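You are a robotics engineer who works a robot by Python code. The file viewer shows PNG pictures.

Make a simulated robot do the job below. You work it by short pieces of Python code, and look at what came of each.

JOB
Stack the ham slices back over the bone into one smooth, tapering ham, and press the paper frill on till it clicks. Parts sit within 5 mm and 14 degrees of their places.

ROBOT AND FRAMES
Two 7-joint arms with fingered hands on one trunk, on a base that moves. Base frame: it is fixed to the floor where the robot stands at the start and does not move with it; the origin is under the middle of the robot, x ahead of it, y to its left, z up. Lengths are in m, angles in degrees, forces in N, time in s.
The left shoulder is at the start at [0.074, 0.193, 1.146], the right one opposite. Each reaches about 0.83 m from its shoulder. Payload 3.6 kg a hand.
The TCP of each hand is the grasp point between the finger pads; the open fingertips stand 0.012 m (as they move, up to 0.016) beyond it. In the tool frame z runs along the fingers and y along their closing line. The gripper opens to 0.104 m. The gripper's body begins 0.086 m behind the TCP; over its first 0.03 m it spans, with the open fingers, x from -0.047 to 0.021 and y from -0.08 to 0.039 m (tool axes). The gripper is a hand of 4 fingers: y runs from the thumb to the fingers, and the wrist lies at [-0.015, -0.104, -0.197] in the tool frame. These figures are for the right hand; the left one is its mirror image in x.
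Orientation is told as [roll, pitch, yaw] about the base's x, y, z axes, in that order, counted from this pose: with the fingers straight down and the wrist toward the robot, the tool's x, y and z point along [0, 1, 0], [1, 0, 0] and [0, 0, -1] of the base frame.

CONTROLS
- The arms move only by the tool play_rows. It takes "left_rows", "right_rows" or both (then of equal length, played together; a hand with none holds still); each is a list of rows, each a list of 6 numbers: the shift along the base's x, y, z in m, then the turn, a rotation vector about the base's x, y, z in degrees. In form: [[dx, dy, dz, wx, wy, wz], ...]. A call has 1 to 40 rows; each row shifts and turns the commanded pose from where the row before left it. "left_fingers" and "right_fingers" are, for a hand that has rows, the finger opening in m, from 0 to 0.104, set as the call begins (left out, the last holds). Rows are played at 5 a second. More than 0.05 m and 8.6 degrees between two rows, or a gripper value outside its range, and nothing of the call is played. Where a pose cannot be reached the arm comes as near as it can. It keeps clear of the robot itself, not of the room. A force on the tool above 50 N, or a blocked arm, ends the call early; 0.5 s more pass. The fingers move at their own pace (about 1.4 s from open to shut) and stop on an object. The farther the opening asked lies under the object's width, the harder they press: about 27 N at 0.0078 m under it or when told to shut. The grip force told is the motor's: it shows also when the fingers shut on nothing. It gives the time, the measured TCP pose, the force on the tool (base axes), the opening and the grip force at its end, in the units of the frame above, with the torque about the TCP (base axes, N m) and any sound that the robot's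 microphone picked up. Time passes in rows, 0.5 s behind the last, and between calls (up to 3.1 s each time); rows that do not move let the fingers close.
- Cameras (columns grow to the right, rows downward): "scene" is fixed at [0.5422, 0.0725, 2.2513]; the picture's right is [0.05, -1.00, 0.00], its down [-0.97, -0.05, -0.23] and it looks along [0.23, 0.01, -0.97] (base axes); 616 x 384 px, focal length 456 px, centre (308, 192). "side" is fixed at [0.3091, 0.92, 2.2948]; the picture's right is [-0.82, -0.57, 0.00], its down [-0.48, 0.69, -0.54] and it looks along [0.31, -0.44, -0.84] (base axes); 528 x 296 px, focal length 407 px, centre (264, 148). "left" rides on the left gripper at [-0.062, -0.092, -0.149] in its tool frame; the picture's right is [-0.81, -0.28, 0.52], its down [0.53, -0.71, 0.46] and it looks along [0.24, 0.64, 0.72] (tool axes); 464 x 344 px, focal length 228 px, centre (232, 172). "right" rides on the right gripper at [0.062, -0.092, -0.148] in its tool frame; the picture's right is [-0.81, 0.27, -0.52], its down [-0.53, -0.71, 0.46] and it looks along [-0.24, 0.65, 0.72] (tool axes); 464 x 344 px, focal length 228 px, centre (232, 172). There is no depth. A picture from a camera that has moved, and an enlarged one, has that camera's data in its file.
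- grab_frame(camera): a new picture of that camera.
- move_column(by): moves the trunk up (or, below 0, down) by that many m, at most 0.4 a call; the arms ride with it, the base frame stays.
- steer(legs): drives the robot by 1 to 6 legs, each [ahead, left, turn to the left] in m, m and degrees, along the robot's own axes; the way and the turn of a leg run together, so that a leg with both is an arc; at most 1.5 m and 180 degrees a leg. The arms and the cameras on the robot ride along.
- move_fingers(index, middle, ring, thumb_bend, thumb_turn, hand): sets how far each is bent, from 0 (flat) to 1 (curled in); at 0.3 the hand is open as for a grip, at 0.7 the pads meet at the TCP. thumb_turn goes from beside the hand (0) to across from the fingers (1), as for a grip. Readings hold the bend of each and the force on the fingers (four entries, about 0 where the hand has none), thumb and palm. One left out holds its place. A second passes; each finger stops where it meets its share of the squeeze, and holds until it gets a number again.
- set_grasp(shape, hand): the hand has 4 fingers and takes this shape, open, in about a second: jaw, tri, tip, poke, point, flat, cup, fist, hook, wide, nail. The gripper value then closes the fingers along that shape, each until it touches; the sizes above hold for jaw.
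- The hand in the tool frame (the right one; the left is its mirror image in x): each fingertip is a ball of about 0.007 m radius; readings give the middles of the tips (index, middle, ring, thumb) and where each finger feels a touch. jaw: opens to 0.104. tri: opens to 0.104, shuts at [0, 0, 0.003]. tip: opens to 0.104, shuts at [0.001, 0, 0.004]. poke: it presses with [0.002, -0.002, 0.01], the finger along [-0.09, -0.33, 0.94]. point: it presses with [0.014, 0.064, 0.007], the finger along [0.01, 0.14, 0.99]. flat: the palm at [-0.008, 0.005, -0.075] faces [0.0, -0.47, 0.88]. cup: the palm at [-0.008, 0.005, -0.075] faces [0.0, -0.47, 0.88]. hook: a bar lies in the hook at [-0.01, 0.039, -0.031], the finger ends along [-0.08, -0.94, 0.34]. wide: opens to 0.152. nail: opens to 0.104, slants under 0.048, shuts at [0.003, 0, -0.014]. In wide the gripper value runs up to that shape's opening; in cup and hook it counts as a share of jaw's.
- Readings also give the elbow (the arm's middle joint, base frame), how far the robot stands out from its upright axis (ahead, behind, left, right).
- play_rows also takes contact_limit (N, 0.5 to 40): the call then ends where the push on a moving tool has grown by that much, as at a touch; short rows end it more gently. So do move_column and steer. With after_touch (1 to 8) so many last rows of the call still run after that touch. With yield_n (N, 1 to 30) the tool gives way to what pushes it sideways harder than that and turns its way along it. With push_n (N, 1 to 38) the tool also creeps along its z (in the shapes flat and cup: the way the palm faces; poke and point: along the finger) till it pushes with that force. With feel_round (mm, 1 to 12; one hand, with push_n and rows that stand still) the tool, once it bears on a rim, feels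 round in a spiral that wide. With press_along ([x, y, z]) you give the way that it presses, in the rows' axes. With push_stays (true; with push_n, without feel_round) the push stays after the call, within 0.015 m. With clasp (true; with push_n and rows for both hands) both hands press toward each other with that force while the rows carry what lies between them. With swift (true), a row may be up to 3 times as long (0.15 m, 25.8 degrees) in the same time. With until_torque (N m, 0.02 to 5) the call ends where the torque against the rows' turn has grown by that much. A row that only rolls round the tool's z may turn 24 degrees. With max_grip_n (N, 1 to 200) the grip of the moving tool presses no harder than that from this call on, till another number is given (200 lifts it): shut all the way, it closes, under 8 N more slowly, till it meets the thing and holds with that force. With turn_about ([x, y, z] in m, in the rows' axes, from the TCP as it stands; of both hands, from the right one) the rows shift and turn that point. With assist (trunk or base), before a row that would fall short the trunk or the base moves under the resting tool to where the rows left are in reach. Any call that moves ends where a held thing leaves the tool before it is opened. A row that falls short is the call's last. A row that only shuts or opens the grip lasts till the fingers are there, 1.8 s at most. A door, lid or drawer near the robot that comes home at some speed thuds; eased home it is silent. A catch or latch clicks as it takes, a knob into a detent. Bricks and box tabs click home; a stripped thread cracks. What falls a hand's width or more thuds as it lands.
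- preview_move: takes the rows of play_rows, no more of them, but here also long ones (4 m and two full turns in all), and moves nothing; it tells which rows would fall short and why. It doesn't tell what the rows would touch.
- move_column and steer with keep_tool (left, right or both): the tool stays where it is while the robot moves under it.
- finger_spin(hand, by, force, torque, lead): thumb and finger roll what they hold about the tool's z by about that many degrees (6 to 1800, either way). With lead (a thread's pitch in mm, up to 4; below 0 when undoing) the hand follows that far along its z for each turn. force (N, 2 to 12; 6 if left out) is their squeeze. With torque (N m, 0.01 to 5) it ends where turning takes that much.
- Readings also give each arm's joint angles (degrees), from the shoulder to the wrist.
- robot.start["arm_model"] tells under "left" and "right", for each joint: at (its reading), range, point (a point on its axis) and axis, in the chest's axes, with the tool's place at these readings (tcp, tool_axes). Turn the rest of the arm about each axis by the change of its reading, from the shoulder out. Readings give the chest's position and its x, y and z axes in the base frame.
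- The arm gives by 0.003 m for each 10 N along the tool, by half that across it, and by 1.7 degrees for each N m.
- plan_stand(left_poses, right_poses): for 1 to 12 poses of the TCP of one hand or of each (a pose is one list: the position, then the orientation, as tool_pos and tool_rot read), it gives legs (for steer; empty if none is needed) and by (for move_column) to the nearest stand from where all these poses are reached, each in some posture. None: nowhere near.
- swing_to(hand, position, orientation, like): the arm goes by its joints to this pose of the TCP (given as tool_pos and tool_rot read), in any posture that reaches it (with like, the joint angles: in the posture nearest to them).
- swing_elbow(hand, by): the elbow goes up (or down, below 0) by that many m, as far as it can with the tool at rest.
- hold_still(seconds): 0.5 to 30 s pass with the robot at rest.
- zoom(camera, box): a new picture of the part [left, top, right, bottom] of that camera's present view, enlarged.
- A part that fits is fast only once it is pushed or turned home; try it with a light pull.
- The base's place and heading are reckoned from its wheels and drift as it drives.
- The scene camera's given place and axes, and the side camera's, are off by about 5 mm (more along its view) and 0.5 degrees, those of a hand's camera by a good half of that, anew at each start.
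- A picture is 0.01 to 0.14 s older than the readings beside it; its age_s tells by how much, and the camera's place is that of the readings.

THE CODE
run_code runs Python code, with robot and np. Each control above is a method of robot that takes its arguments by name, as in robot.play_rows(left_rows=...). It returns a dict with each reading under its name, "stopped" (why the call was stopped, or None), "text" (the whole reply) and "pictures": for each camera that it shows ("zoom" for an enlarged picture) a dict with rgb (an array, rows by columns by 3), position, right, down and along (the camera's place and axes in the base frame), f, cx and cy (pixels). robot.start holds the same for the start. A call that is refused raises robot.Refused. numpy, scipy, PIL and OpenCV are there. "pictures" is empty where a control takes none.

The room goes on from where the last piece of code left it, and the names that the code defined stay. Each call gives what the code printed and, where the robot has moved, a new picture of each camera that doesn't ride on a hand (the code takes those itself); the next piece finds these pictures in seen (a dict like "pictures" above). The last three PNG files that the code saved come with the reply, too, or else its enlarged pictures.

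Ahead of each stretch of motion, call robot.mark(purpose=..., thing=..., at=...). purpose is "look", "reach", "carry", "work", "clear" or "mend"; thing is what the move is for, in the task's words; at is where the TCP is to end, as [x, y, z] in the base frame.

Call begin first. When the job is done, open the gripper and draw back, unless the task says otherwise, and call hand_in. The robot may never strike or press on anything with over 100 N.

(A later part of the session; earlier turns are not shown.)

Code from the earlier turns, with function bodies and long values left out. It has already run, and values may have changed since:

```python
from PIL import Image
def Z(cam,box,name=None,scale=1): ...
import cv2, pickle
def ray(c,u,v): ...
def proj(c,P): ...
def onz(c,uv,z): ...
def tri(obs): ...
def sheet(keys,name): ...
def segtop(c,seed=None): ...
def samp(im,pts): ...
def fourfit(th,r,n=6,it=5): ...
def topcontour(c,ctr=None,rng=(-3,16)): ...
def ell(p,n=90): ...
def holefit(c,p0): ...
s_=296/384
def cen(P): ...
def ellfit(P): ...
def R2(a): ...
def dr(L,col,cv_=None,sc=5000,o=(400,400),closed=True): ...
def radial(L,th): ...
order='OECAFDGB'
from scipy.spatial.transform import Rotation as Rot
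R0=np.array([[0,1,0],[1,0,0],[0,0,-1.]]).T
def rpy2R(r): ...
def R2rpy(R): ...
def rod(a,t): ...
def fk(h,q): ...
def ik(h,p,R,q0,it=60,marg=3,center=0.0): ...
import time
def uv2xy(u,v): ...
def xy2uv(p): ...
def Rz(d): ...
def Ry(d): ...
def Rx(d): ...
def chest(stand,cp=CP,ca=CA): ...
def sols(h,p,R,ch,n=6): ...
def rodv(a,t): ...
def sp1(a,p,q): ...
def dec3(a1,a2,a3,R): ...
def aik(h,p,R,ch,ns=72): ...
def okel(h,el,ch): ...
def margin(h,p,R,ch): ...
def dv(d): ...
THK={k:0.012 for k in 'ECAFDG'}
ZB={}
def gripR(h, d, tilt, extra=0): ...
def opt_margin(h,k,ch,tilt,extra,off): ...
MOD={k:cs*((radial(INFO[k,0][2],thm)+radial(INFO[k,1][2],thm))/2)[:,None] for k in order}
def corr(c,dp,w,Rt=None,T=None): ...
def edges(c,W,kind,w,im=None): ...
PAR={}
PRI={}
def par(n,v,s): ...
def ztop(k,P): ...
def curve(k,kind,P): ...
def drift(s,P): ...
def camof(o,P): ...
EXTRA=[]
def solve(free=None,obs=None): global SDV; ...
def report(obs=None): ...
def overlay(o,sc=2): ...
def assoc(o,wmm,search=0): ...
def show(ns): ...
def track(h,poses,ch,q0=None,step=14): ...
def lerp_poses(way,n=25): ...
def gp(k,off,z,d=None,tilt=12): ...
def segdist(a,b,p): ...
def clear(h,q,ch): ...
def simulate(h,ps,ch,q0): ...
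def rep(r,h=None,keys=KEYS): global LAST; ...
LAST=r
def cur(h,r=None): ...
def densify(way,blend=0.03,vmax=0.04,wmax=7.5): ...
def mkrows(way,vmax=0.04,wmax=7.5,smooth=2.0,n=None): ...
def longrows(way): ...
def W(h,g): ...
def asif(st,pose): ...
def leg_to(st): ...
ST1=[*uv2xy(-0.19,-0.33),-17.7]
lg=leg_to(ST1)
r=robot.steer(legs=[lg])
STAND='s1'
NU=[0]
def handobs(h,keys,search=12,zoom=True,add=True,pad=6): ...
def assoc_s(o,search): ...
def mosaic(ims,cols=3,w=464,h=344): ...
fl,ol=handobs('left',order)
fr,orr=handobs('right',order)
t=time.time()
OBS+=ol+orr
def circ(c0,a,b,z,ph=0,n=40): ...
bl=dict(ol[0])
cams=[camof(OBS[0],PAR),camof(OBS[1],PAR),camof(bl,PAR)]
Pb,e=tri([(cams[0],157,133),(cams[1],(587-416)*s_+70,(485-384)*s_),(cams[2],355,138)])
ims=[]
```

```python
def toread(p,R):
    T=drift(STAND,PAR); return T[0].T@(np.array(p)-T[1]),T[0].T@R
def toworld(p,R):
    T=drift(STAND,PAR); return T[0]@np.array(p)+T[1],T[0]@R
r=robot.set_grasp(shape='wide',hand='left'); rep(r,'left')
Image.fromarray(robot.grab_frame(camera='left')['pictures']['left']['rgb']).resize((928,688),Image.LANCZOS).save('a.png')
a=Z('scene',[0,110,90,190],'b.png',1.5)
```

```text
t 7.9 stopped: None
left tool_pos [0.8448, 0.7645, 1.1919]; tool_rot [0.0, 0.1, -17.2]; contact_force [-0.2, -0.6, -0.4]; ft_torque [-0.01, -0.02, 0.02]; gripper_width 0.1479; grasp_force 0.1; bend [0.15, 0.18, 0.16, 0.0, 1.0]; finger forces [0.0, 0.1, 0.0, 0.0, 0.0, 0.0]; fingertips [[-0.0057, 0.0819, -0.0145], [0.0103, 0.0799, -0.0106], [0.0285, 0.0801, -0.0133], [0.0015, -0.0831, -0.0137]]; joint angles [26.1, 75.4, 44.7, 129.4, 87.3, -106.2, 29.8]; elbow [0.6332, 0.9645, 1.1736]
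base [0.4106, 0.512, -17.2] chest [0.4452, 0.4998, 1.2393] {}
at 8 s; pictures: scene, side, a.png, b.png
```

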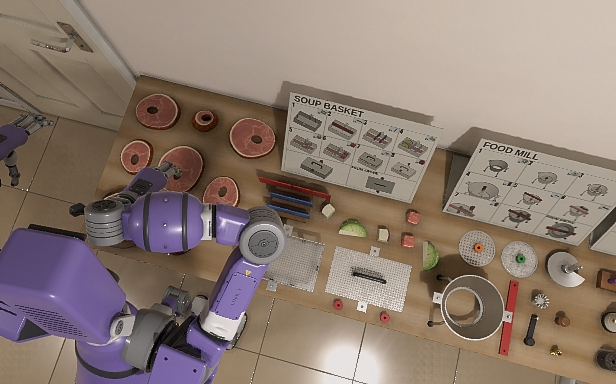

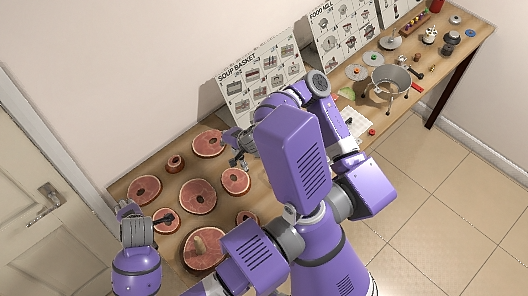

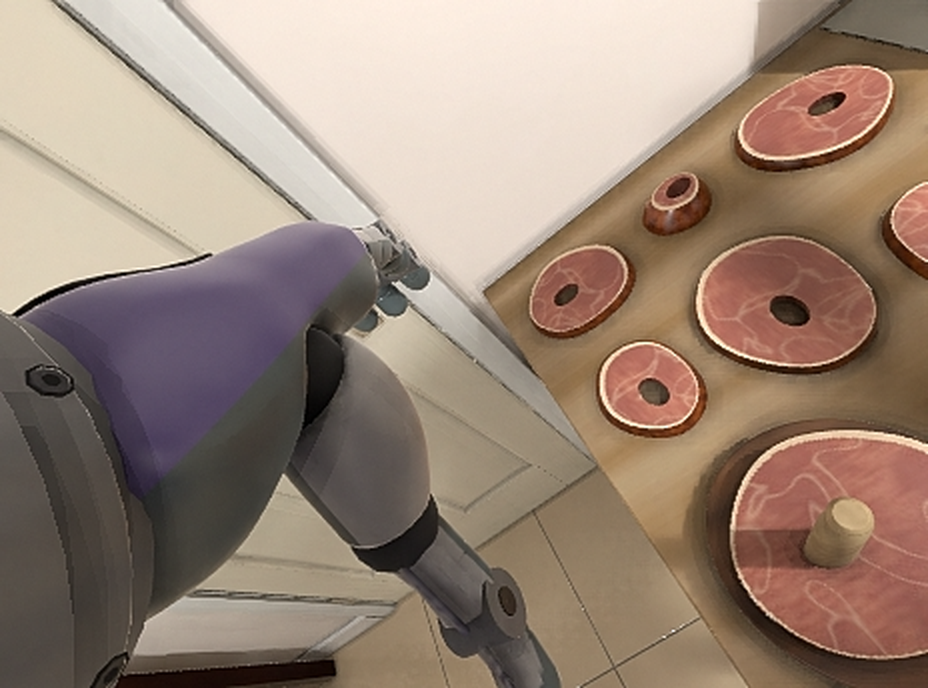

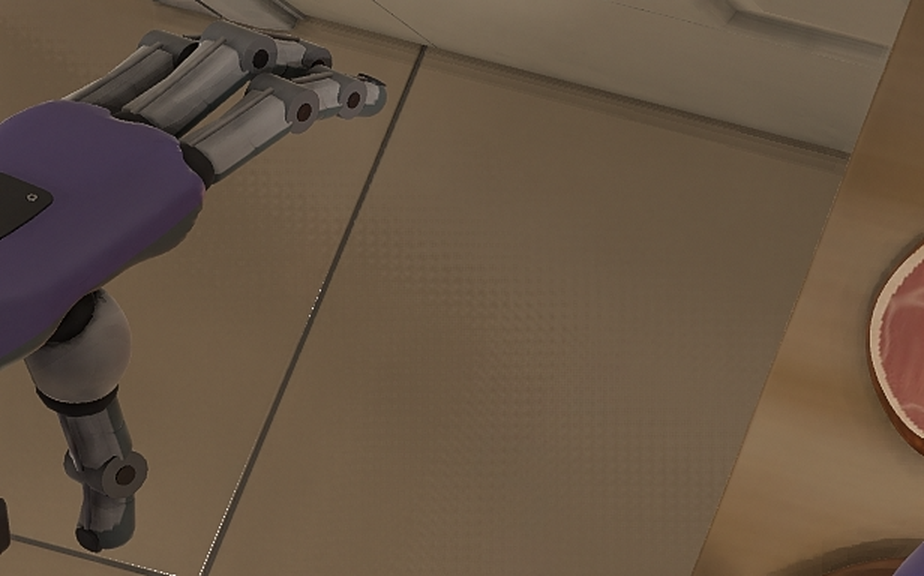

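```python
from scipy.spatial import cKDTree
# fingertip paths of the LEFT hand (x mirrored for the right): wide, jaw, shut
TIPS=[[[-0.0057,0.0819,-0.0145],[-0.0063,0.0582,0.0026],[-0.006,0.007,0.004]],[[0.0103,0.0799,-0.0106],[0.0115,0.0593,0.0041],[0.011,0.007,0.004]],
      [[0.0285,0.0801,-0.0133],[0.0284,0.06,0.0001],[0.027,0.008,0]],[[0.0015,-0.0831,-0.0137],[-0.0002,-0.0596,0.0022],[0,-0.008,0.003]]]
def tippath(h,i):
    T=np.array(TIPS[i]); o=np.argsort(T[:,1]); ys=np.linspace(T[:,1].flat[np.argmax(abs(T[:,1]))],T[:,1].flat[np.argmin(abs(T[:,1]))],300)
    A=np.c_[T[:,1],T[:,2],np.ones(len(T))]; co=np.linalg.lstsq(A,T[:,1]**2+T[:,2]**2,rcond=None)[0]; cy,cz=co[:2]/2; rr=co[2]+cy**2+cz**2
    x=np.interp(ys,T[o,1],T[o,0]); return np.c_[x if h=='left' else -x,ys,cz+np.sqrt(rr-(ys-cy)**2)]
PREV=dict(zip(order[1:],order[:-1])); SURF={}
for k in order[1:]:
    th2=np.linspace(-np.pi,np.pi,720,endpoint=False); c2=np.c_[np.cos(th2),np.sin(th2)]
    rb=radial(MOD[PREV[k]],th2)*1.003; rt=radial(MOD[k],th2)*1.003
    SURF[k]=cKDTree(np.vstack([np.c_[c2*(rb+(rt-rb)*t)[:,None],np.full(720,THK[k]*t)] for t in np.linspace(0,1,25)]))
def localR(h,psi,tilt,roll):
    # slice frame: x toward the broad end. psi turns the grip, tilt leans the hand toward the ring side, roll>0 lowers the thumb
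    R=Rz((90 if h=='right' else -90)+psi)@R0
    return R@Ry(tilt if h=='right' else -tilt)@Rx(-roll)
def contacts(h,k,p,R):
    out=[]
    for i in range(4):
        T=tippath(h,i); Wp=T@R.T+p; d,j=SURF[k].query(Wp); n=np.argmax(d<0.007) if (d<0.007).any() else np.argmin(d)
        nv=(Wp[n]-SURF[k].data[j[n]])/d[n]; out.append(dict(tool=T[n],pos=Wp[n],n=nv,gap=d[0]-0.007,d=d[n],low=Wp[:n+1,2].min()))
    return out
def plan_grip(h,k,ox,psi,tilt,low=0.0078,dth=0.001,verbose=True):
    p=np.array([ox,0,0.003]); roll=0
    for _ in range(12):
        R=localR(h,psi,tilt,roll); C=contacts(h,k,p,R); lf=min(c['low'] for c in C[:3])
        p[2]+=0.7*(low-min(lf,C[3]['low'])); roll+=0.7*np.degrees((C[3]['low']-lf-dth)/0.14)
        ym=((C[0]['tool'][1]+C[1]['tool'][1])/2+C[3]['tool'][1])/2; yv=R[:,1]*[1,1,0]; p+=0.7*ym*yv
    R=localR(h,psi,tilt,roll); C=contacts(h,k,p,R)
    if verbose:
        print(k,h,'p',(p*1000).round(1),'roll',round(roll,1),'R z',R[:,2].round(2))
        for c,nm in zip(C,('index','middle','ring','thumb')):
            print('  ',nm,(c['pos']*1000).round(1),'tool',(c['tool']*1000).round(1),'off-axis',round(np.degrees(np.arccos(abs(c['n']@R[:,1])))),'up',round(np.degrees(np.arcsin(c['n'][2]))),'gap',round(c['gap']*1000,1),'d',round(c['d']*1000,1))
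    return p,R
def boneclear(h,k,p,R):
    # hand body as a box on the index side, against the bone, along the whole way down
    sx=1 if h=='right' else -1
    ys,zs,xs=np.meshgrid(np.linspace(-.06,.04,21),np.linspace(-.129,-.055,16),np.linspace(-.047,.024,8)); B=np.c_[sx*xs.ravel(),ys.ravel(),zs.ravel()]
    B=B[(B[:,1]-0.005)*-0.47+(B[:,2]+0.075)*0.88<0.004]; Wb=B@R.T+p; z=Wb[:,2]+ZB[k]
    a=np.interp(z,[.9026,1.0,1.018,1.03],[.0185,.0155,.0095,.0095]); b=np.interp(z,[.9026,1.0,1.018,1.03],[.0125,.0108,.0095,.0095])
    rr=np.hypot(Wb[:,0],Wb[:,1]); dr_=rr*(1-1/np.hypot(Wb[:,0]/a,Wb[:,1]/b))
    return np.where(z>1.03,np.hypot(np.maximum(dr_,0),z-1.03),dr_).min()
z=ztop('O',PAR)
for k in order[1:]: ZB[k]=z; z+=THK[k]
for psi,tilt,ox in [(0,8,.034),(-6,8,.034),(6,8,.034),(6,6,.036),(10,8,.034)]:
    p,R=plan_grip('left','E',ox,psi,tilt); print('psi',psi,'tilt',tilt,'bone clearance',round(boneclear('left','E',p,R)*1000,1))
```

```text
E left p [34.   2.1  4.8] roll 1.5 R z [-0.14 -0.03 -0.99]
   index [ 29.4 -72.   14.8] tool [-5.9 74.4 -7.3] off-axis 22 up 24 gap 9.9 d 6.8
   middle [ 45.5 -72.   10.5] tool [10.6 74.3 -5.3] off-axis 19 up 16 gap 6.8 d 7.0
   ring [ 63.1 -67.7   7.8] tool [28.4 70.  -5.2] off-axis 29 up 19 gap 11.7 d 6.9
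   thumb [35.4 76.6  8.8] tool [  0.9 -74.3  -6.1] off-axis 24 up 20 gap 10.7 d 6.8
psi 0 tilt 8 bone clearance 4.7
E left p [34.1  1.1  5.3] roll 1.6 R z [-0.14 -0.01 -0.99]
   index [ 21.8 -71.9  15.2] tool [-5.9 74.1 -7.1] off-axis 27 up 28 gap 10.4 d 6.9
   middle [ 37.9 -72.8  10.3] tool [10.7 73.3 -4.5] off-axis 16 up 15 gap 7.7 d 6.8
   ring [ 55.8 -70.4   7.8] tool [28.4 69.  -4.6] off-axis 29 up 19 gap 12.7 d 7.0
   thumb [43.2 74.5  8.9] tool [  0.8 -73.8  -5.7] off-axis 25 up 20 gap 11.5 d 7.0
psi -6 tilt 8 bone clearance 4.6
E left p [33.7  3.2  4.2] roll 1.4 R z [-0.14 -0.04 -0.99]
   index [ 37.1 -71.7  14.7] tool [-5.9 75.1 -7.9] off-axis 22 up 23 gap 9.0 d 7.0
   middle [ 53.  -70.2  10.7] tool [10.6 75.3 -6.1] off-axis 18 up 18 gap 5.7 d 7.0
   ring [ 70.1 -64.1   7.8] tool [28.5 70.9 -5.9] off-axis 28 up 20 gap 10.6 d 6.8
   thumb [27.4 78.2  8.8] tool [  0.9 -75.1  -6.6] off-axis 23 up 19 gap 10.0 d 7.0
psi 6 tilt 8 bone clearance 4.8
E left p [35.7  3.2  4.2] roll 1.3 R z [-0.1  -0.03 -0.99]
   index [ 38.6 -71.6  14.2] tool [-5.9 74.9 -7.7] off-axis 17 up 18 gap 9.1 d 6.8
   middle [ 54.7 -69.7  10.2] tool [10.6 74.5 -5.5] off-axis 23 up 19 gap 6.3 d 6.7
   ring [ 71.8 -63.    7.8] tool [28.4 69.7 -5.1] off-axis 30 up 20 gap 11.7 d 6.8
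   thumb [29.2 77.8  8.8] tool [  0.9 -74.8  -6.4] off-axis 26 up 20 gap 10.1 d 6.9
psi 6 tilt 6 bone clearance 4.0
E left p [33.3  3.7  3.9] roll 1.4 R z [-0.13 -0.05 -0.99]
   index [ 42.  -71.1  14.6] tool [-5.9 75.4 -8.1] off-axis 21 up 22 gap 8.6 d 6.9
   middle [ 57.9 -68.7  10.8] tool [10.5 75.8 -6.5] off-axis 21 up 19 gap 5.1 d 7.0
   ring [ 74.6 -61.4   7.8] tool [28.5 71.4 -6.2] off-axis 32 up 20 gap 10.1 d 6.9
   thumb [21.8 78.6  8.8] tool [  1.  -75.6  -7. ] off-axis 25 up 19 gap 9.3 d 6.9
psi 10 tilt 8 bone clearance 4.3
at 8 s; pictures: none, as the robot has not moved
```

```python
def slicepose(k,P=None):
    P=P or PAR; return np.r_[P[k][:2],ztop(k,P)-THK[k]],Rz(np.degrees(P[k][2]))
def stackpose(k,z=None): return np.r_[PAR['O'][:2],ZB[k] if z is None else z],Rz(np.degrees(PAR['O'][2]))
def tcp_for(sp,g,dz=0): return toread(sp[0]+sp[1]@g[0]+[0,0,dz],sp[1]@g[1])
def go(h,way,fingers=None,other=None,preview=True,vmax=0.04,wmax=7.5,smooth=2.0,tail=0,**kw):
    rows=mkrows([cur(h)]+list(way),vmax,wmax,smooth); a={}
    if other:
        oh='left' if h=='right' else 'right'; ro=mkrows([cur(oh)]+list(other),vmax,wmax,smooth); n=max(len(ro),len(rows))
        rows=mkrows([cur(h)]+list(way),vmax,wmax,smooth,n); a[oh+'_rows']=mkrows([cur(oh)]+list(other),vmax,wmax,smooth,n)
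    a[h+'_rows']=rows+[[0]*6]*tail
    if preview:
        t=robot.preview_move(**a)['text']
        if not t.startswith('every row'): print('NOT PLAYED',t); return None
    if fingers is not None: a[h+'_fingers']=fingers
    r=robot.play_rows(**a,**kw); rep(r,None if other else h); p,R=cur(h)
    print(len(rows),'rows; off target mm',((p-way[-1][0])*1000).round(1),'deg',np.degrees(Rot.from_matrix(R@way[-1][1].T).as_rotvec()).round(2),'arm-bone',round(armclear(h),3))
    return r
def armclear(h):
    ch=(np.array(LAST['chest position']),np.array(LAST['chest axes']).T); return clear(h,LAST[h+'_joint angles'],ch)[0]
GR={}; GR['E']=plan_grip('left','E',.0345,0,7); print(boneclear('left','E',*GR['E']))
tg=tcp_for(slicepose('E'),GR['E'],0.045); robot.mark(purpose='reach',thing='largest ham slice',at=tcp_for(slicepose('E'),GR['E'])[0].tolist())
park=(np.array([0.636,0.127,1.22]),Rz(-17)@R0)
r=go('left',[(tg[0]+[0,0,0.07],tg[1]),tg],fingers=0.152,other=[park])
```

```text
E left p [34.5  2.2  4.6] roll 1.3 R z [-0.12 -0.02 -0.99]
   index [ 29.8 -72.3  14.5] tool [-5.9 74.6 -7.5] off-axis 20 up 21 gap 9.7 d 7.0
   middle [ 45.9 -72.   10.3] tool [10.6 74.3 -5.3] off-axis 16 up 15 gap 6.8 d 7.0
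   ring [ 63.5 -67.4   7.8] tool [28.4 69.7 -5.1] off-axis 27 up 20 gap 11.8 d 6.8
   thumb [35.9 76.6  8.8] tool [  0.9 -74.3  -6.1] off-axis 25 up 19 gap 10.8 d 6.9
0.003868405594853475
t 11.5 stopped: None
left tool_pos [0.934, 0.5042, 0.9071]; tool_rot [-7.1, -1.3, -107.1]; contact_force [-0.3, -0.6, 0.7]; ft_torque [-0.01, 0.0, 0.0]; gripper_width 0.1517; grasp_force 0.1; bend [0.14, 0.16, 0.13, 0.0, 1.0]; finger forces [0.0, 0.0, 0.1, 0.0, 0.1, 0.0]; fingertips [[-0.0057, 0.0819, -0.0145], [0.0103, 0.0828, -0.014], [0.0278, 0.0843, -0.0169], [-0.0002, -0.0837, -0.016]]; joint angles [-62.0, 140.7, 54.9, 77.0, 148.7, -52.8, -81.0]; elbow [0.8192, 0.7748, 1.2366]
right tool_pos [0.6362, 0.1256, 1.2207]; tool_rot [0.2, -0.1, -17.0]; contact_force [0.1, -0.2, 0.1]; ft_torque [0.01, 0.0, -0.02]; gripper_width 0.1035; grasp_force 0.0; bend [0.3, 0.3, 0.3, 0.3, 0.97]; finger forces [0.1, 0.0, 0.0, 0.1, 0.1, 0.0]; fingertips [[0.006, 0.0576, 0.0034], [-0.0111, 0.0592, 0.0037], [-0.0278, 0.059, -0.0002], [0.0003, -0.059, 0.0015]]; joint angles [139.9, 89.0, -68.8, 135.5, -81.7, 98.2, -132.9]; elbow [0.3364, 0.0025, 1.2527]
base [0.4106, 0.512, -17.2] chest [0.446, 0.4981, 1.2349] {"left joints allow a turn about the tool's z of": [10.0, -40.0], "right joints allow a turn about the tool's z of": [30.0, -30.0]}
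16 rows; off target mm [ 0.9  1.1 -1.3] deg [0.06 0.08 0.06] arm-bone 0.139
at 12 s; pictures: scene, side
```

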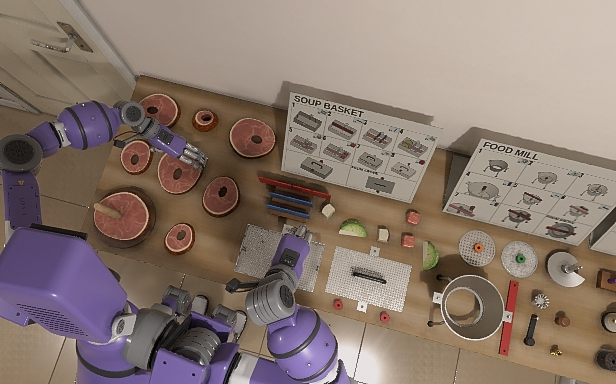

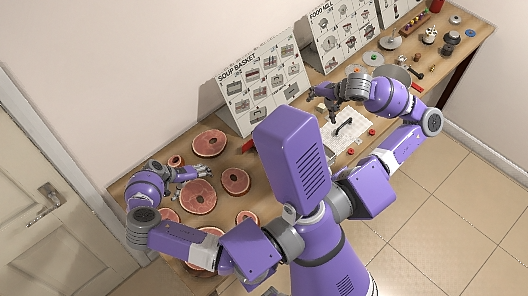

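```python
fl,ol=handobs('left',order,search=6); OBS+=ol; 
FREE=[n for n in PAR]; solve()
for o in ol: assoc(o,1.0)
solve(); report(ol); show(['left','zt','sc','s1','E','O'])
def tipsw(h,r=None):
    r=r or LAST; p,R=toworld(*cur(h,r)); return np.array(r[h+'_fingertips'])@R.T+p
def drawtips(im,c,T,sc):
    for t in T:
        d=(t-c['position'])@c['along']; q=proj(c,t)[0]*sc; cv2.circle(im,(int(q[0]*8),int(q[1]*8)),int(8*sc*c['f']*0.007/d),(255,255,0),1,cv2.LINE_AA,3)
    return im
def zoomat(cam,P,half,h=None):
    o=dict(cam=cam,pic=robot.grab_frame(camera=cam)['pictures'][cam],keys='',m=[])
    if cam in('left','right'): o.update(Rt=cur(cam)[1],stand=STAND)
    c=camof(o,PAR); q=proj(c,P)[0]; s=half*c['f']/((P-c['position'])@c['along']); H_,W_=c['rgb'].shape[:2]
    box=[int(max(0,q[0]-s*W_/H_)),int(max(0,q[1]-s)),int(min(W_,q[0]+s*W_/H_)),int(min(H_,q[1]+s))]
    o['pic']=Z(cam,box); return o
T=tipsw('left'); print(T.round(4))
o1=zoomat('left',T[:3].mean(0),0.03); o2=zoomat('scene',T.mean(0),0.11); o3=zoomat('side',T.mean(0),0.11)
Image.fromarray(np.hstack([drawtips(overlay(fl),camof(fl,PAR),T,2),drawtips(overlay(o1),camof(o1,PAR),T,2)])).save('a.png')
Image.fromarray(drawtips(overlay(o2),camof(o2,PAR),T,2)).save('b.png');Image.fromarray(drawtips(overlay(o3),camof(o3,PAR),T,2)).save('c.png')
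g=GR['E']; way=[cur('left'),tcp_for(slicepose('E'),g),tcp_for(slicepose('E'),g,0.12),tcp_for(stackpose('E',1.05),g),tcp_for(stackpose('E'),g),tcp_for(stackpose('E',1.05),g)]
print(robot.preview_move(left_rows=longrows(way))['text'])
```

```text
left [('Et', 89, 0.25), ('Eh', 40, 0.22)]
left []
left [('Ft', 105, 0.18), ('Fh', 40, 0.34)]
left [('Gt', 105, 0.21), ('Gh', 40, 0.56)]
left [('Bt', 41, 0.38), ('Bh', 12, 0.56)]
left [ 0.0015  0.0019  0.0022  0.0047 -0.0023  0.0023] +- [0.0007 0.0007 0.0018 0.001  0.001  0.0023]
zt [0.8708] +- [0.0021]
sc [1.0032] +- [0.0025]
s1 [-0.0023 -0.0066 -0.008 ] +- [0.0016 0.0017 0.0017]
E [ 0.8966  0.5053 -0.3113] +- [0.0018 0.0018 0.0039]
O [ 0.7523  0.6658 -1.7782] +- [0.0017 0.0018 0.0066]
[[0.9035 0.4204 0.924 ]
 [0.9183 0.4147 0.9216]
 [0.9347 0.408  0.9223]
 [0.9588 0.5766 0.9211]]
every row is in reach
left fingertips at the last pose, as now bent (base frame): [[0.669, 0.657, 1.073], [0.664, 0.64, 1.071], [0.66, 0.624, 1.072], [0.83, 0.618, 1.07]]
at 12 s; pictures: scene, side, a.png, b.png, c.png
```

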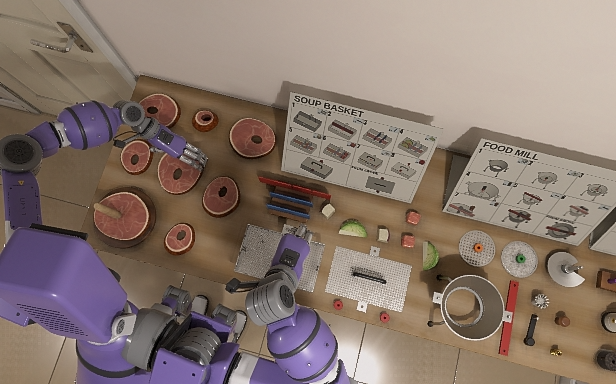

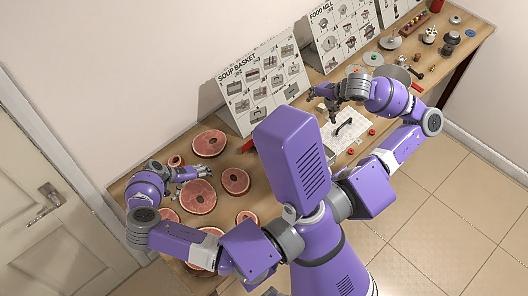

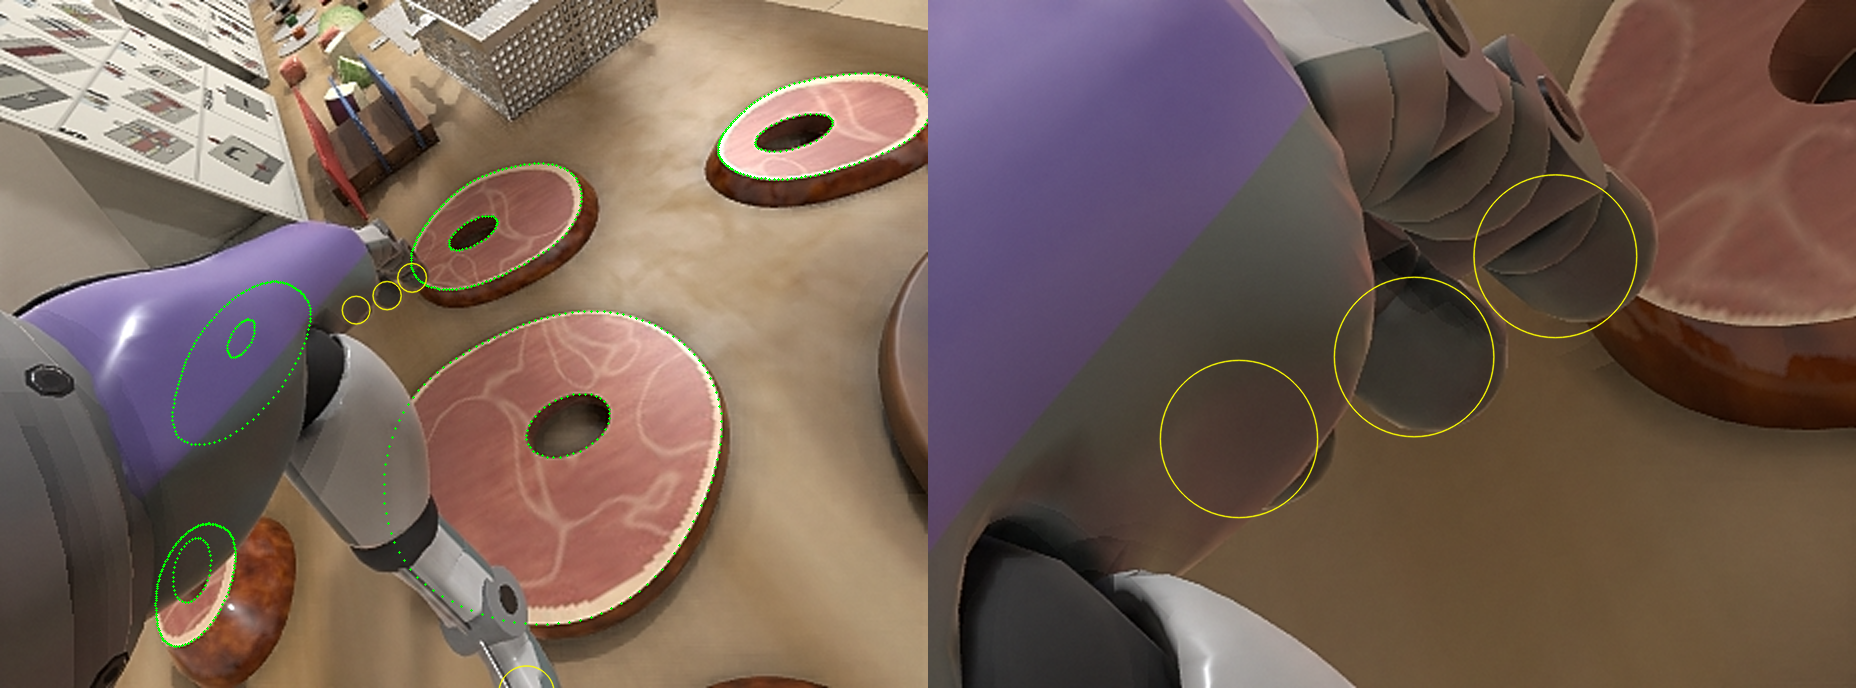

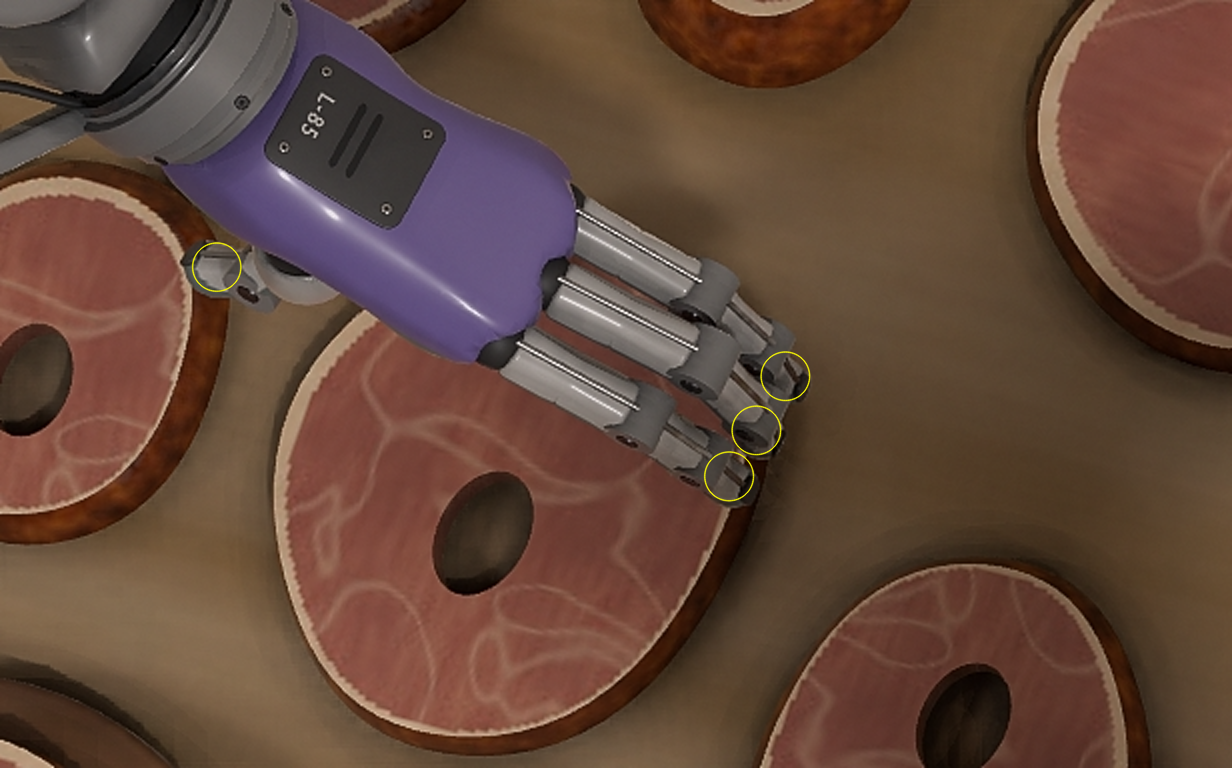

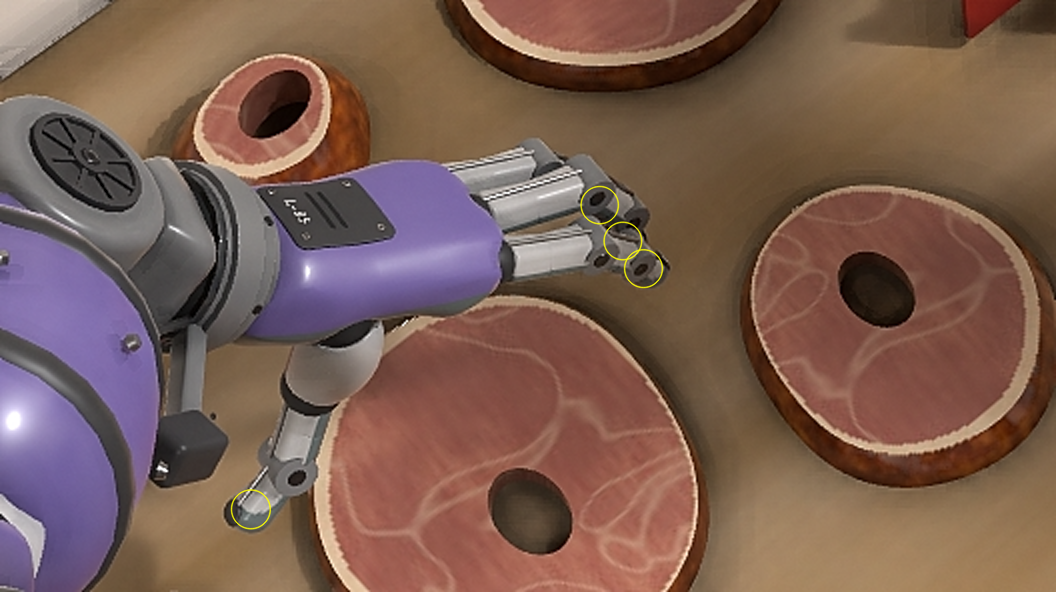

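```python
def tipcon(o,tips,px,sig=0.0006):
    p,R=cur(o['cam']); Wt=np.array(tips)@R.T+p; oo=dict(o); oo.pop('stand',None)
    def g(P):
        c=camof(oo,P); d=(Wt-c['position'])@c['along']; return ((proj(c,Wt)-px)*d[:,None]/c['f']/sig).ravel()
    EXTRA.append(g)
tipcon(o1,LAST['left_fingertips'][:3],np.array([[645,240],[497,352],[325,432]])/2,0.001)
solve(); show(['left','zt','sc','s1','E','O','dz'])
TIPS=[[[-0.0057,0.0819,-0.0145],[-0.0063,0.0582,0.0026],[-0.006,0.007,0.004]],[[0.0103,0.0828,-0.014],[0.0103,0.0799,-0.0106],[0.0115,0.0593,0.0041],[0.011,0.007,0.004]],
      [[0.0278,0.0843,-0.0169],[0.0285,0.0801,-0.0133],[0.0284,0.06,0.0001],[0.027,0.008,0]],[[-0.0002,-0.0837,-0.016],[0.0015,-0.0831,-0.0137],[-0.0002,-0.0596,0.0022],[0,-0.008,0.003]]]
def setZB():
    z=ztop('O',PAR)
    for k in order[1:]: ZB[k]=z; z+=THK[k]
setZB(); GR['E']=plan_grip('left','E',.0345,0,7,low=0.008)
tg=tcp_for(slicepose('E'),GR['E'])
r=go('left',[tg],vmax=0.012,smooth=1,contact_limit=4)
print(tipsw('left').round(4),ztop('E',PAR)-0.012)
```

```text
left [ 0.0021  0.0016  0.0018  0.0045 -0.0022  0.0012] +- [0.0006 0.0006 0.0008 0.001  0.001  0.0021]
zt [0.8707] +- [0.0012]
sc [1.0045] +- [0.0022]
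s1 [-0.0023 -0.0055 -0.0081] +- [0.0016 0.0015 0.0017]
E [ 0.8971  0.5066 -0.3105] +- [0.0017 0.0015 0.0039]
O [ 0.7525  0.6672 -1.7776] +- [0.0017 0.0014 0.0066]
dz [0.0319 0.014 ] +- [0.0003 0.0001]
E left p [34.5  2.1  4.8] roll 1.5 R z [-0.12 -0.03 -0.99]
   index [ 29.8 -72.1  14.7] tool [-5.9 74.4 -7.3] off-axis 22 up 23 gap 9.9 d 6.9
   middle [ 45.9 -71.7  10.4] tool [10.6 73.9 -5. ] off-axis 17 up 17 gap 10.9 d 6.7
   ring [ 63.5 -67.2   8. ] tool [28.4 69.5 -4.8] off-axis 26 up 17 gap 16.9 d 6.7
   thumb [35.9 76.3  9. ] tool [  0.8 -74.1  -6.2] off-axis 24 up 17 gap 11.6 d 6.7
t 13.8 stopped: None
left tool_pos [0.9332, 0.5043, 0.8656]; tool_rot [-7.0, -1.3, -107.0]; contact_force [0.3, -0.1, 0.0]; ft_torque [0.0, -0.06, -0.02]; gripper_width 0.1517; grasp_force 0.0; bend [0.14, 0.16, 0.13, 0.0, 1.0]; finger forces [0.1, 0.1, 0.0, 0.2, 0.0, 0.0]; fingertips [[-0.0057, 0.0819, -0.0145], [0.0103, 0.0828, -0.014], [0.0278, 0.0843, -0.0169], [-0.0002, -0.0837, -0.016]]; joint angles [-67.1, 143.9, 51.8, 72.3, 153.5, -49.7, -87.7]; elbow [0.8227, 0.7552, 1.2182]
base [0.4106, 0.512, -17.2] chest [0.4446, 0.5005, 1.2388] {"left joints allow a turn about the tool's z of": [0.0, -40.0]}
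5 rows; off target mm [0.3 0.1 2. ] deg [ 0.18 -0.06  0.14] arm-bone 0.119
[[0.9027 0.4215 0.8825]
 [0.9175 0.4158 0.8801]
 [0.934  0.4091 0.8809]
 [0.9578 0.5778 0.8796]] 0.8587453567569887
at 14 s; pictures: scene, side
```

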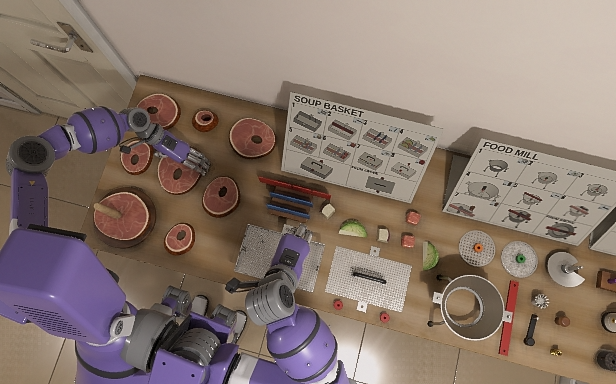

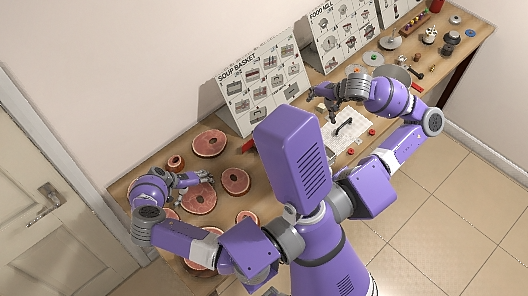

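```python
EST={}
def setest(h,p=None,R=None,n=1):
    p0=np.array(LAST[h+'_tool_pos']);R_=rpy2R(LAST[h+'_tool_rot']); EST[h]=[p0 if p is None else np.array(p),R_ if R is None else R,n]
def meas(h): return np.array(LAST[h+'_tool_pos']),rpy2R(LAST[h+'_tool_rot'])
def cur(h,r=None): return EST[h][0].copy(),EST[h][1].copy()
def upd(h,rows,r):
    p,R,n=EST[h]
    for w in rows: p=p+w[:3]; R=Rot.from_rotvec(np.radians(w[3:])).as_matrix()@R
    pm,Rm=meas(h); e=pm-p; er=Rot.from_matrix(Rm@R.T).as_rotvec()
    if r.get('stopped') or np.linalg.norm(e)>0.004 or np.linalg.norm(er)>0.025: print('  (estimate reset; reading-command mm',(e*1000).round(1),np.degrees(er).round(1),')'); setest(h); return
    if np.linalg.norm(r[h+'_contact_force'])>5: EST[h]=[p,R,n]; return
    n=min(n+1,6); EST[h]=[p+e/n,Rot.from_rotvec(er/n).as_matrix()@R,n]
def play(**a):
    r=robot.play_rows(**a); hs=[h for h in('left','right') if h+'_rows' in a]; rep(r,hs[0] if len(hs)==1 else None)
    for h in('left','right'): upd(h,a.get(h+'_rows',[]),r if h in hs else dict(r,stopped=None))
    return r
def go(h,way,fingers=None,other=None,preview=True,vmax=0.04,wmax=7.5,smooth=2.0,tail=0,ofingers=None,**kw):
    rows=mkrows([cur(h)]+list(way),vmax,wmax,smooth); a={}
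    if other:
        oh='left' if h=='right' else 'right'; ro=mkrows([cur(oh)]+list(other),vmax,wmax,smooth); n=max(len(ro),len(rows))
        rows=mkrows([cur(h)]+list(way),vmax,wmax,smooth,n); a[oh+'_rows']=mkrows([cur(oh)]+list(other),vmax,wmax,smooth,n)+[[0]*6]*tail
    a[h+'_rows']=rows+[[0]*6]*tail
    if preview:
        t=robot.preview_move(**a)['text']
        if not t.startswith('every row'): print('NOT PLAYED',t); return None
    if fingers is not None: a[h+'_fingers']=fingers
    if ofingers is not None: a[oh+'_fingers']=ofingers
    r=play(**a,**kw); p,R=meas(h)
    print(len(rows),'rows; reading off target mm',((p-way[-1][0])*1000).round(1),'deg',np.degrees(Rot.from_matrix(R@way[-1][1].T).as_rotvec()).round(2),'arm-bone',round(armclear(h),3))
    return r
setest('right',n=2); setest('left',meas('left')[0]-np.array([.4,.5,.75])/1000,n=4)
# pictures use the filtered tool pose
def repose(pic,h):
    pm,Rm=meas(h); p,R=cur(h); D=R@Rm.T; d=dict(pic); d['position']=p+D@(np.array(pic['position'])-pm)
    for a in('right','down','along'): d[a]=D@np.array(pic[a])
    return d
g1=robot.grab_frame(camera='left'); pm,Rm=meas('left'); print(list(g1.keys()),Rm.T@(g1['pictures']['left']['position']-pm))
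fl,ol=handobs('left','EFG',search=4); OBS+=ol; solve(free=[fl['nu']],obs=ol)
for o in ol: assoc(o,1.0)
solve(free=[fl['nu']],obs=ol); report(ol); show([fl['nu']])
Image.fromarray(drawtips(overlay(fl),camof(fl,PAR),tipsw('left'),2)).save('a.png')
```

```text
['stopped', 'text', 'taken', 'pictures'] [-0.06186196 -0.0935041  -0.14973861]
left [('Et', 72, 0.15), ('Eh', 40, 0.16)]
left [('Ft', 104, 0.18), ('Fh', 40, 0.43)]
left [('Gt', 80, 0.17), ('Gh', 40, 0.58)]
nu4 [-0.0027 -0.0001 -0.0008  0.0001  0.0006 -0.0018] +- [0.0002 0.0001 0.0002 0.0007 0.0006 0.0006]
at 14 s; pictures: a.png
```

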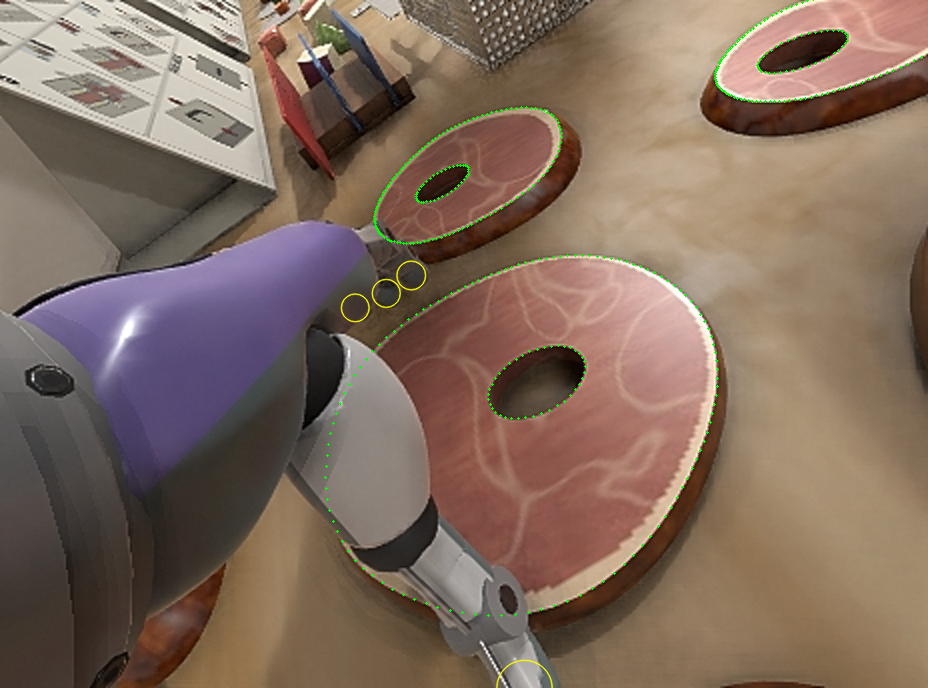

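```python
for n in PRI:
    if n.startswith('nu'): PRI[n][1][:]=[.0009]*3+[.0018]*3
MOUNT={}
for h in('left','right'):
    Ms=[];seen_=set()
    for o in OBS:
        if o['cam']==h and o['nu'] not in seen_:
            seen_.add(o['nu']); Ms.append(o['Rt'].T@np.array([o['pic']['right'],o['pic']['down'],o['pic']['along']]).T)
    U,_,V=np.linalg.svd(np.mean(Ms,0)); MOUNT[h]=(np.array([-.0618 if h=='left' else .0618,-.0923,-.1485]),U@V)
    print(h,[np.degrees(Rot.from_matrix(M@(U@V).T).as_rotvec()).round(2) for M in Ms])
def repose(pic,h,pose=None):
    p,R=pose or cur(h); d=dict(pic); d['position']=p+R@MOUNT[h][0]; d['right'],d['down'],d['along']=(R@MOUNT[h][1]).T; return d
hov=(np.array([0.9339,0.5038,0.9084]),[o for o in OBS if o.get('nu')=='nu3'][0]['Rt'])
for o in OBS:
    if o.get('nu')=='nu3': o['pic']=repose(o['pic'],'left',hov); PRI['nu3'][1][:3]=.0006
    if o.get('nu')=='nu4': o['pic']=repose(o['pic'],'left'); PRI['nu4'][1][:3]=.0006
EXTRA.clear()
def tipcon(h,pic,tips,px,sig=0.001):
    oo=dict(cam=h,pic=repose(pic,h,(np.zeros(3),np.eye(3))),Rt=np.eye(3)); Wt=np.array(tips)
    def g(P):
        c=camof(oo,P); d=(Wt-c['position'])@c['along']; return ((proj(c,Wt)-px)*d[:,None]/c['f']/sig).ravel()
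    EXTRA.append(g)
tipcon('left',o1['pic'],LAST['left_fingertips'][:3],np.array([[645,240],[497,352],[325,432]])/2)
solve(); show(['left','zt','sc','s1','E','O','nu1','nu2','nu3','nu4'])
def intool(o):
    """world pose of the tool as the picture o shows it"""
    c=camof(o,PAR); c0=camof(dict(cam=o['cam'],pic=repose(o['pic'],o['cam'],(np.zeros(3),np.eye(3))),Rt=np.eye(3)),PAR)
    R=np.array([c['right'],c['down'],c['along']]).T@np.array([c0['right'],c0['down'],c0['along']]); return c['position']-R@c0['position'],R
def relgrip(k,tool):
    sp=slicepose(k); return sp[1].T@(tool[0]-sp[0]),sp[1].T@tool[1]
gnow=relgrip('E',intool(ol[0])); print('tool in slice frame',gnow[0].round(4),'planned',GR['E'][0].round(4),np.degrees(Rot.from_matrix(gnow[1]@GR['E'][1].T).as_rotvec()).round(2))
```

```text
left [array([ 0.02,  0.05, -0.05]), array([-0.02,  0.02, -0.04]), array([0. , 0. , 0.1]), array([ 0.  , -0.06, -0.  ])]
right [array([-0.02, -0.01,  0.04]), array([ 0.02,  0.01, -0.04])]
left [ 0.0006  0.0024  0.0012  0.0044 -0.0024  0.0024] +- [0.0006 0.0006 0.0008 0.001  0.0009 0.0022]
zt [0.8709] +- [0.0011]
sc [1.0044] +- [0.0022]
s1 [-0.0017 -0.0054 -0.0081] +- [0.0016 0.0015 0.0017]
E [ 0.8982  0.5049 -0.3108] +- [0.0017 0.0015 0.0037]
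O [ 0.7537  0.6656 -1.7778] +- [0.0017 0.0015 0.0066]
nu1 [ 0.0008 -0.0003 -0.0005  0.0003  0.0014 -0.0003] +- [0.0007 0.0007 0.0006 0.001  0.0011 0.001 ]
nu2 [-0.0006 -0.0001 -0.0001 -0.0002 -0.      0.0004] +- [0.0008 0.0008 0.0007 0.0013 0.0013 0.0015]
nu3 [ 0.0002 -0.     -0.0002 -0.0007  0.      0.0001] +- [0.0004 0.0004 0.0004 0.001  0.001  0.001 ]
nu4 [-0.0003  0.0002  0.0003 -0.0003  0.0007  0.0001] +- [0.0004 0.0004 0.0004 0.0011 0.0011 0.0011]
tool in slice frame [0.0332 0.0032 0.0062] planned [0.0345 0.0021 0.0048] [0.16 0.03 0.16]
at 14 s; pictures: none, as the robot has not moved
```

```python
def handobs(h,keys,search=5,pad=6):
    g=robot.grab_frame(camera=h); pic=repose(g['pictures'][h],h); Rt=cur(h)[1]
    NU[0]+=1; nu='nu%d'%NU[0]; par(nu,[0]*6,[.0006]*3+[.0018]*3)
    o0=dict(cam=h,pic=pic,keys='',Rt=Rt,stand=STAND,nu=nu,m=[]); c=camof(o0,PAR); out=[]
    for k in keys:
        Wc=curve(k,'top',PAR)
        if ((Wc-c['position'])@c['along']).min()<0.03: continue
        P=proj(c,Wc); ins=(P[:,0]>0)&(P[:,0]<464)&(P[:,1]>0)&(P[:,1]<344)
        if ins.mean()<0.4: continue
        box=[max(0,P[:,0].min()-pad),max(0,P[:,1].min()-pad),min(464,P[:,0].max()+pad),min(344,P[:,1].max()+pad)]
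        o=dict(o0,pic=repose(Z(h,[int(b) for b in box]),h),keys=k); assoc_s(o,search)
        if sum(len(m[2]) for m in o['m'])>30: out.append(o)
    return dict(o0,keys=keys),out
d=slicepose('E')[1]@(GR['E'][0]-gnow[0])
r=play(left_rows=[[*map(float,d),0,0,0]]+[[0]*6]*4,left_fingers=0.122,max_grip_n=15)
p,R=toworld(*cur('left')); sp=slicepose('E'); print(((np.array(r['left_fingertips'])@R.T+p-sp[0])@sp[1]*1000).round(1))
print(r['text'])
Image.fromarray(robot.grab_frame(camera='left')['pictures']['left']['rgb']).resize((928,688),Image.LANCZOS).save('a.png')
o2=zoomat('scene',sp[0]+[0.02,0,0],0.1);o3=zoomat('side',sp[0]+[0.02,0,0],0.1); o2['keys']=o3['keys']='E'
Image.fromarray(overlay(o2)).save('b.png');Image.fromarray(overlay(o3)).save('c.png')
```

```text
t 15.2 stopped: None
left tool_pos [0.9328, 0.5032, 0.8652]; tool_rot [-6.9, -1.6, -107.2]; contact_force [0.7, 0.8, 3.8]; ft_torque [-0.04, 0.01, -0.15]; gripper_width 0.1263; grasp_force 5.0; bend [0.22, 0.23, 0.25, 0.0, 1.0]; finger forces [4.1, 2.9, 1.4, 0.1, 8.6, 0.0]; fingertips [[-0.0056, 0.0709, -0.0038], [0.0107, 0.0712, -0.0032], [0.0281, 0.0657, -0.0025], [-0.0001, -0.0731, -0.0063]]; joint angles [-66.8, 144.7, 50.6, 71.6, 155.4, -49.7, -89.2]; elbow [0.8212, 0.7521, 1.2186]
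base [0.4106, 0.5121, -17.2] chest [0.4441, 0.5007, 1.2393] {'left_mean force': [-0.12, 0.02, 2.4], 'left_touch': [[-0.0061, 0.0671, -0.0022], [0.0111, 0.0671, -0.0013], [0.0262, 0.0622, -0.0028], [-0.0009, -0.0676, -0.0037]], 'right_mean force': [0.0, 0.3, -0.2], "left joints allow a turn about the tool's z of": [0.0, -40.0]}
[[ 29.9 -68.6  11. ]
 [ 46.  -68.9   8.4]
 [ 63.2 -63.3   5.5]
 [ 34.9  75.4   9.4]]
time: 15.2
left_tool_pos: [0.9328, 0.5032, 0.8652]
left_tool_rot: [-6.9, -1.6, -107.2]
left_contact_force: [0.7, 0.8, 3.8]
left_mean force: [-0.12, 0.02, 2.4]
left_ft_torque: [-0.04, 0.01, -0.15]
left_gripper_width: 0.1263
left_grasp_force: 5.0
left_shape: wide
left_bend: [0.22, 0.23, 0.25, 0.0, 1.0]
left_finger forces: [4.1, 2.9, 1.4, 0.1, 8.6, 0.0]
left_fingertips: [[-0.0056, 0.0709, -0.0038], [0.0107, 0.0712, -0.0032], [0.0281, 0.0657, -0.0025], [-0.0001, -0.0731, -0.0063]]
left_touch: [[-0.0061, 0.0671, -0.0022], [0.0111, 0.0671, -0.0013], [0.0262, 0.0622, -0.0028], [-0.0009, -0.0676, -0.0037]]
left_joint angles: [-66.8, 144.7, 50.6, 71.6, 155.4, -49.7, -89.2]
left_elbow: [0.8212, 0.7521, 1.2186]
right_tool_pos: [0.6363, 0.126, 1.2205]
right_tool_rot: [-0.1, 0.0, -17.1]
right_contact_force: [0.3, -0.2, -0.3]
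right_mean force: [0.0, 0.3, -0.2]
right_ft_torque: [0.04, 0.01, -0.04]
right_gripper_width: 0.1035
right_grasp_force: 0.0
right_shape: jaw
right_bend: [0.3, 0.3, 0.3, 0.3, 0.97]
right_finger forces: [0.0, 0.0, 0.0, 0.1, 0.0, 0.0]
right_fingertips: [[0.006, 0.0576, 0.0034], [-0.0111, 0.0592, 0.0037], [-0.0278, 0.059, -0.0002], [0.0003, -0.059, 0.0015]]
right_joint angles: [139.1, 89.3, -69.6, 136.0, -82.4, 97.4, -132.9]
right_elbow: [0.3341, 0.0063, 1.2504]
left joints allow a turn about the tool's z of: [0.0, -40.0]
trunk travel left (down, up): [-0.459, 0.077]
robot x, y, heading: [0.4106, 0.5121, -17.2]
stands out: [0.584, 0.26, 0.432, 0.57]
chest position: [0.4441, 0.5007, 1.2393]
chest axes: [[0.8867, -0.2735, -0.3728], [0.2947, 0.9556, 0.0], [0.3563, -0.1099, 0.9279]]
at 15 s; pictures: scene, side, a.png, b.png, c.png
```

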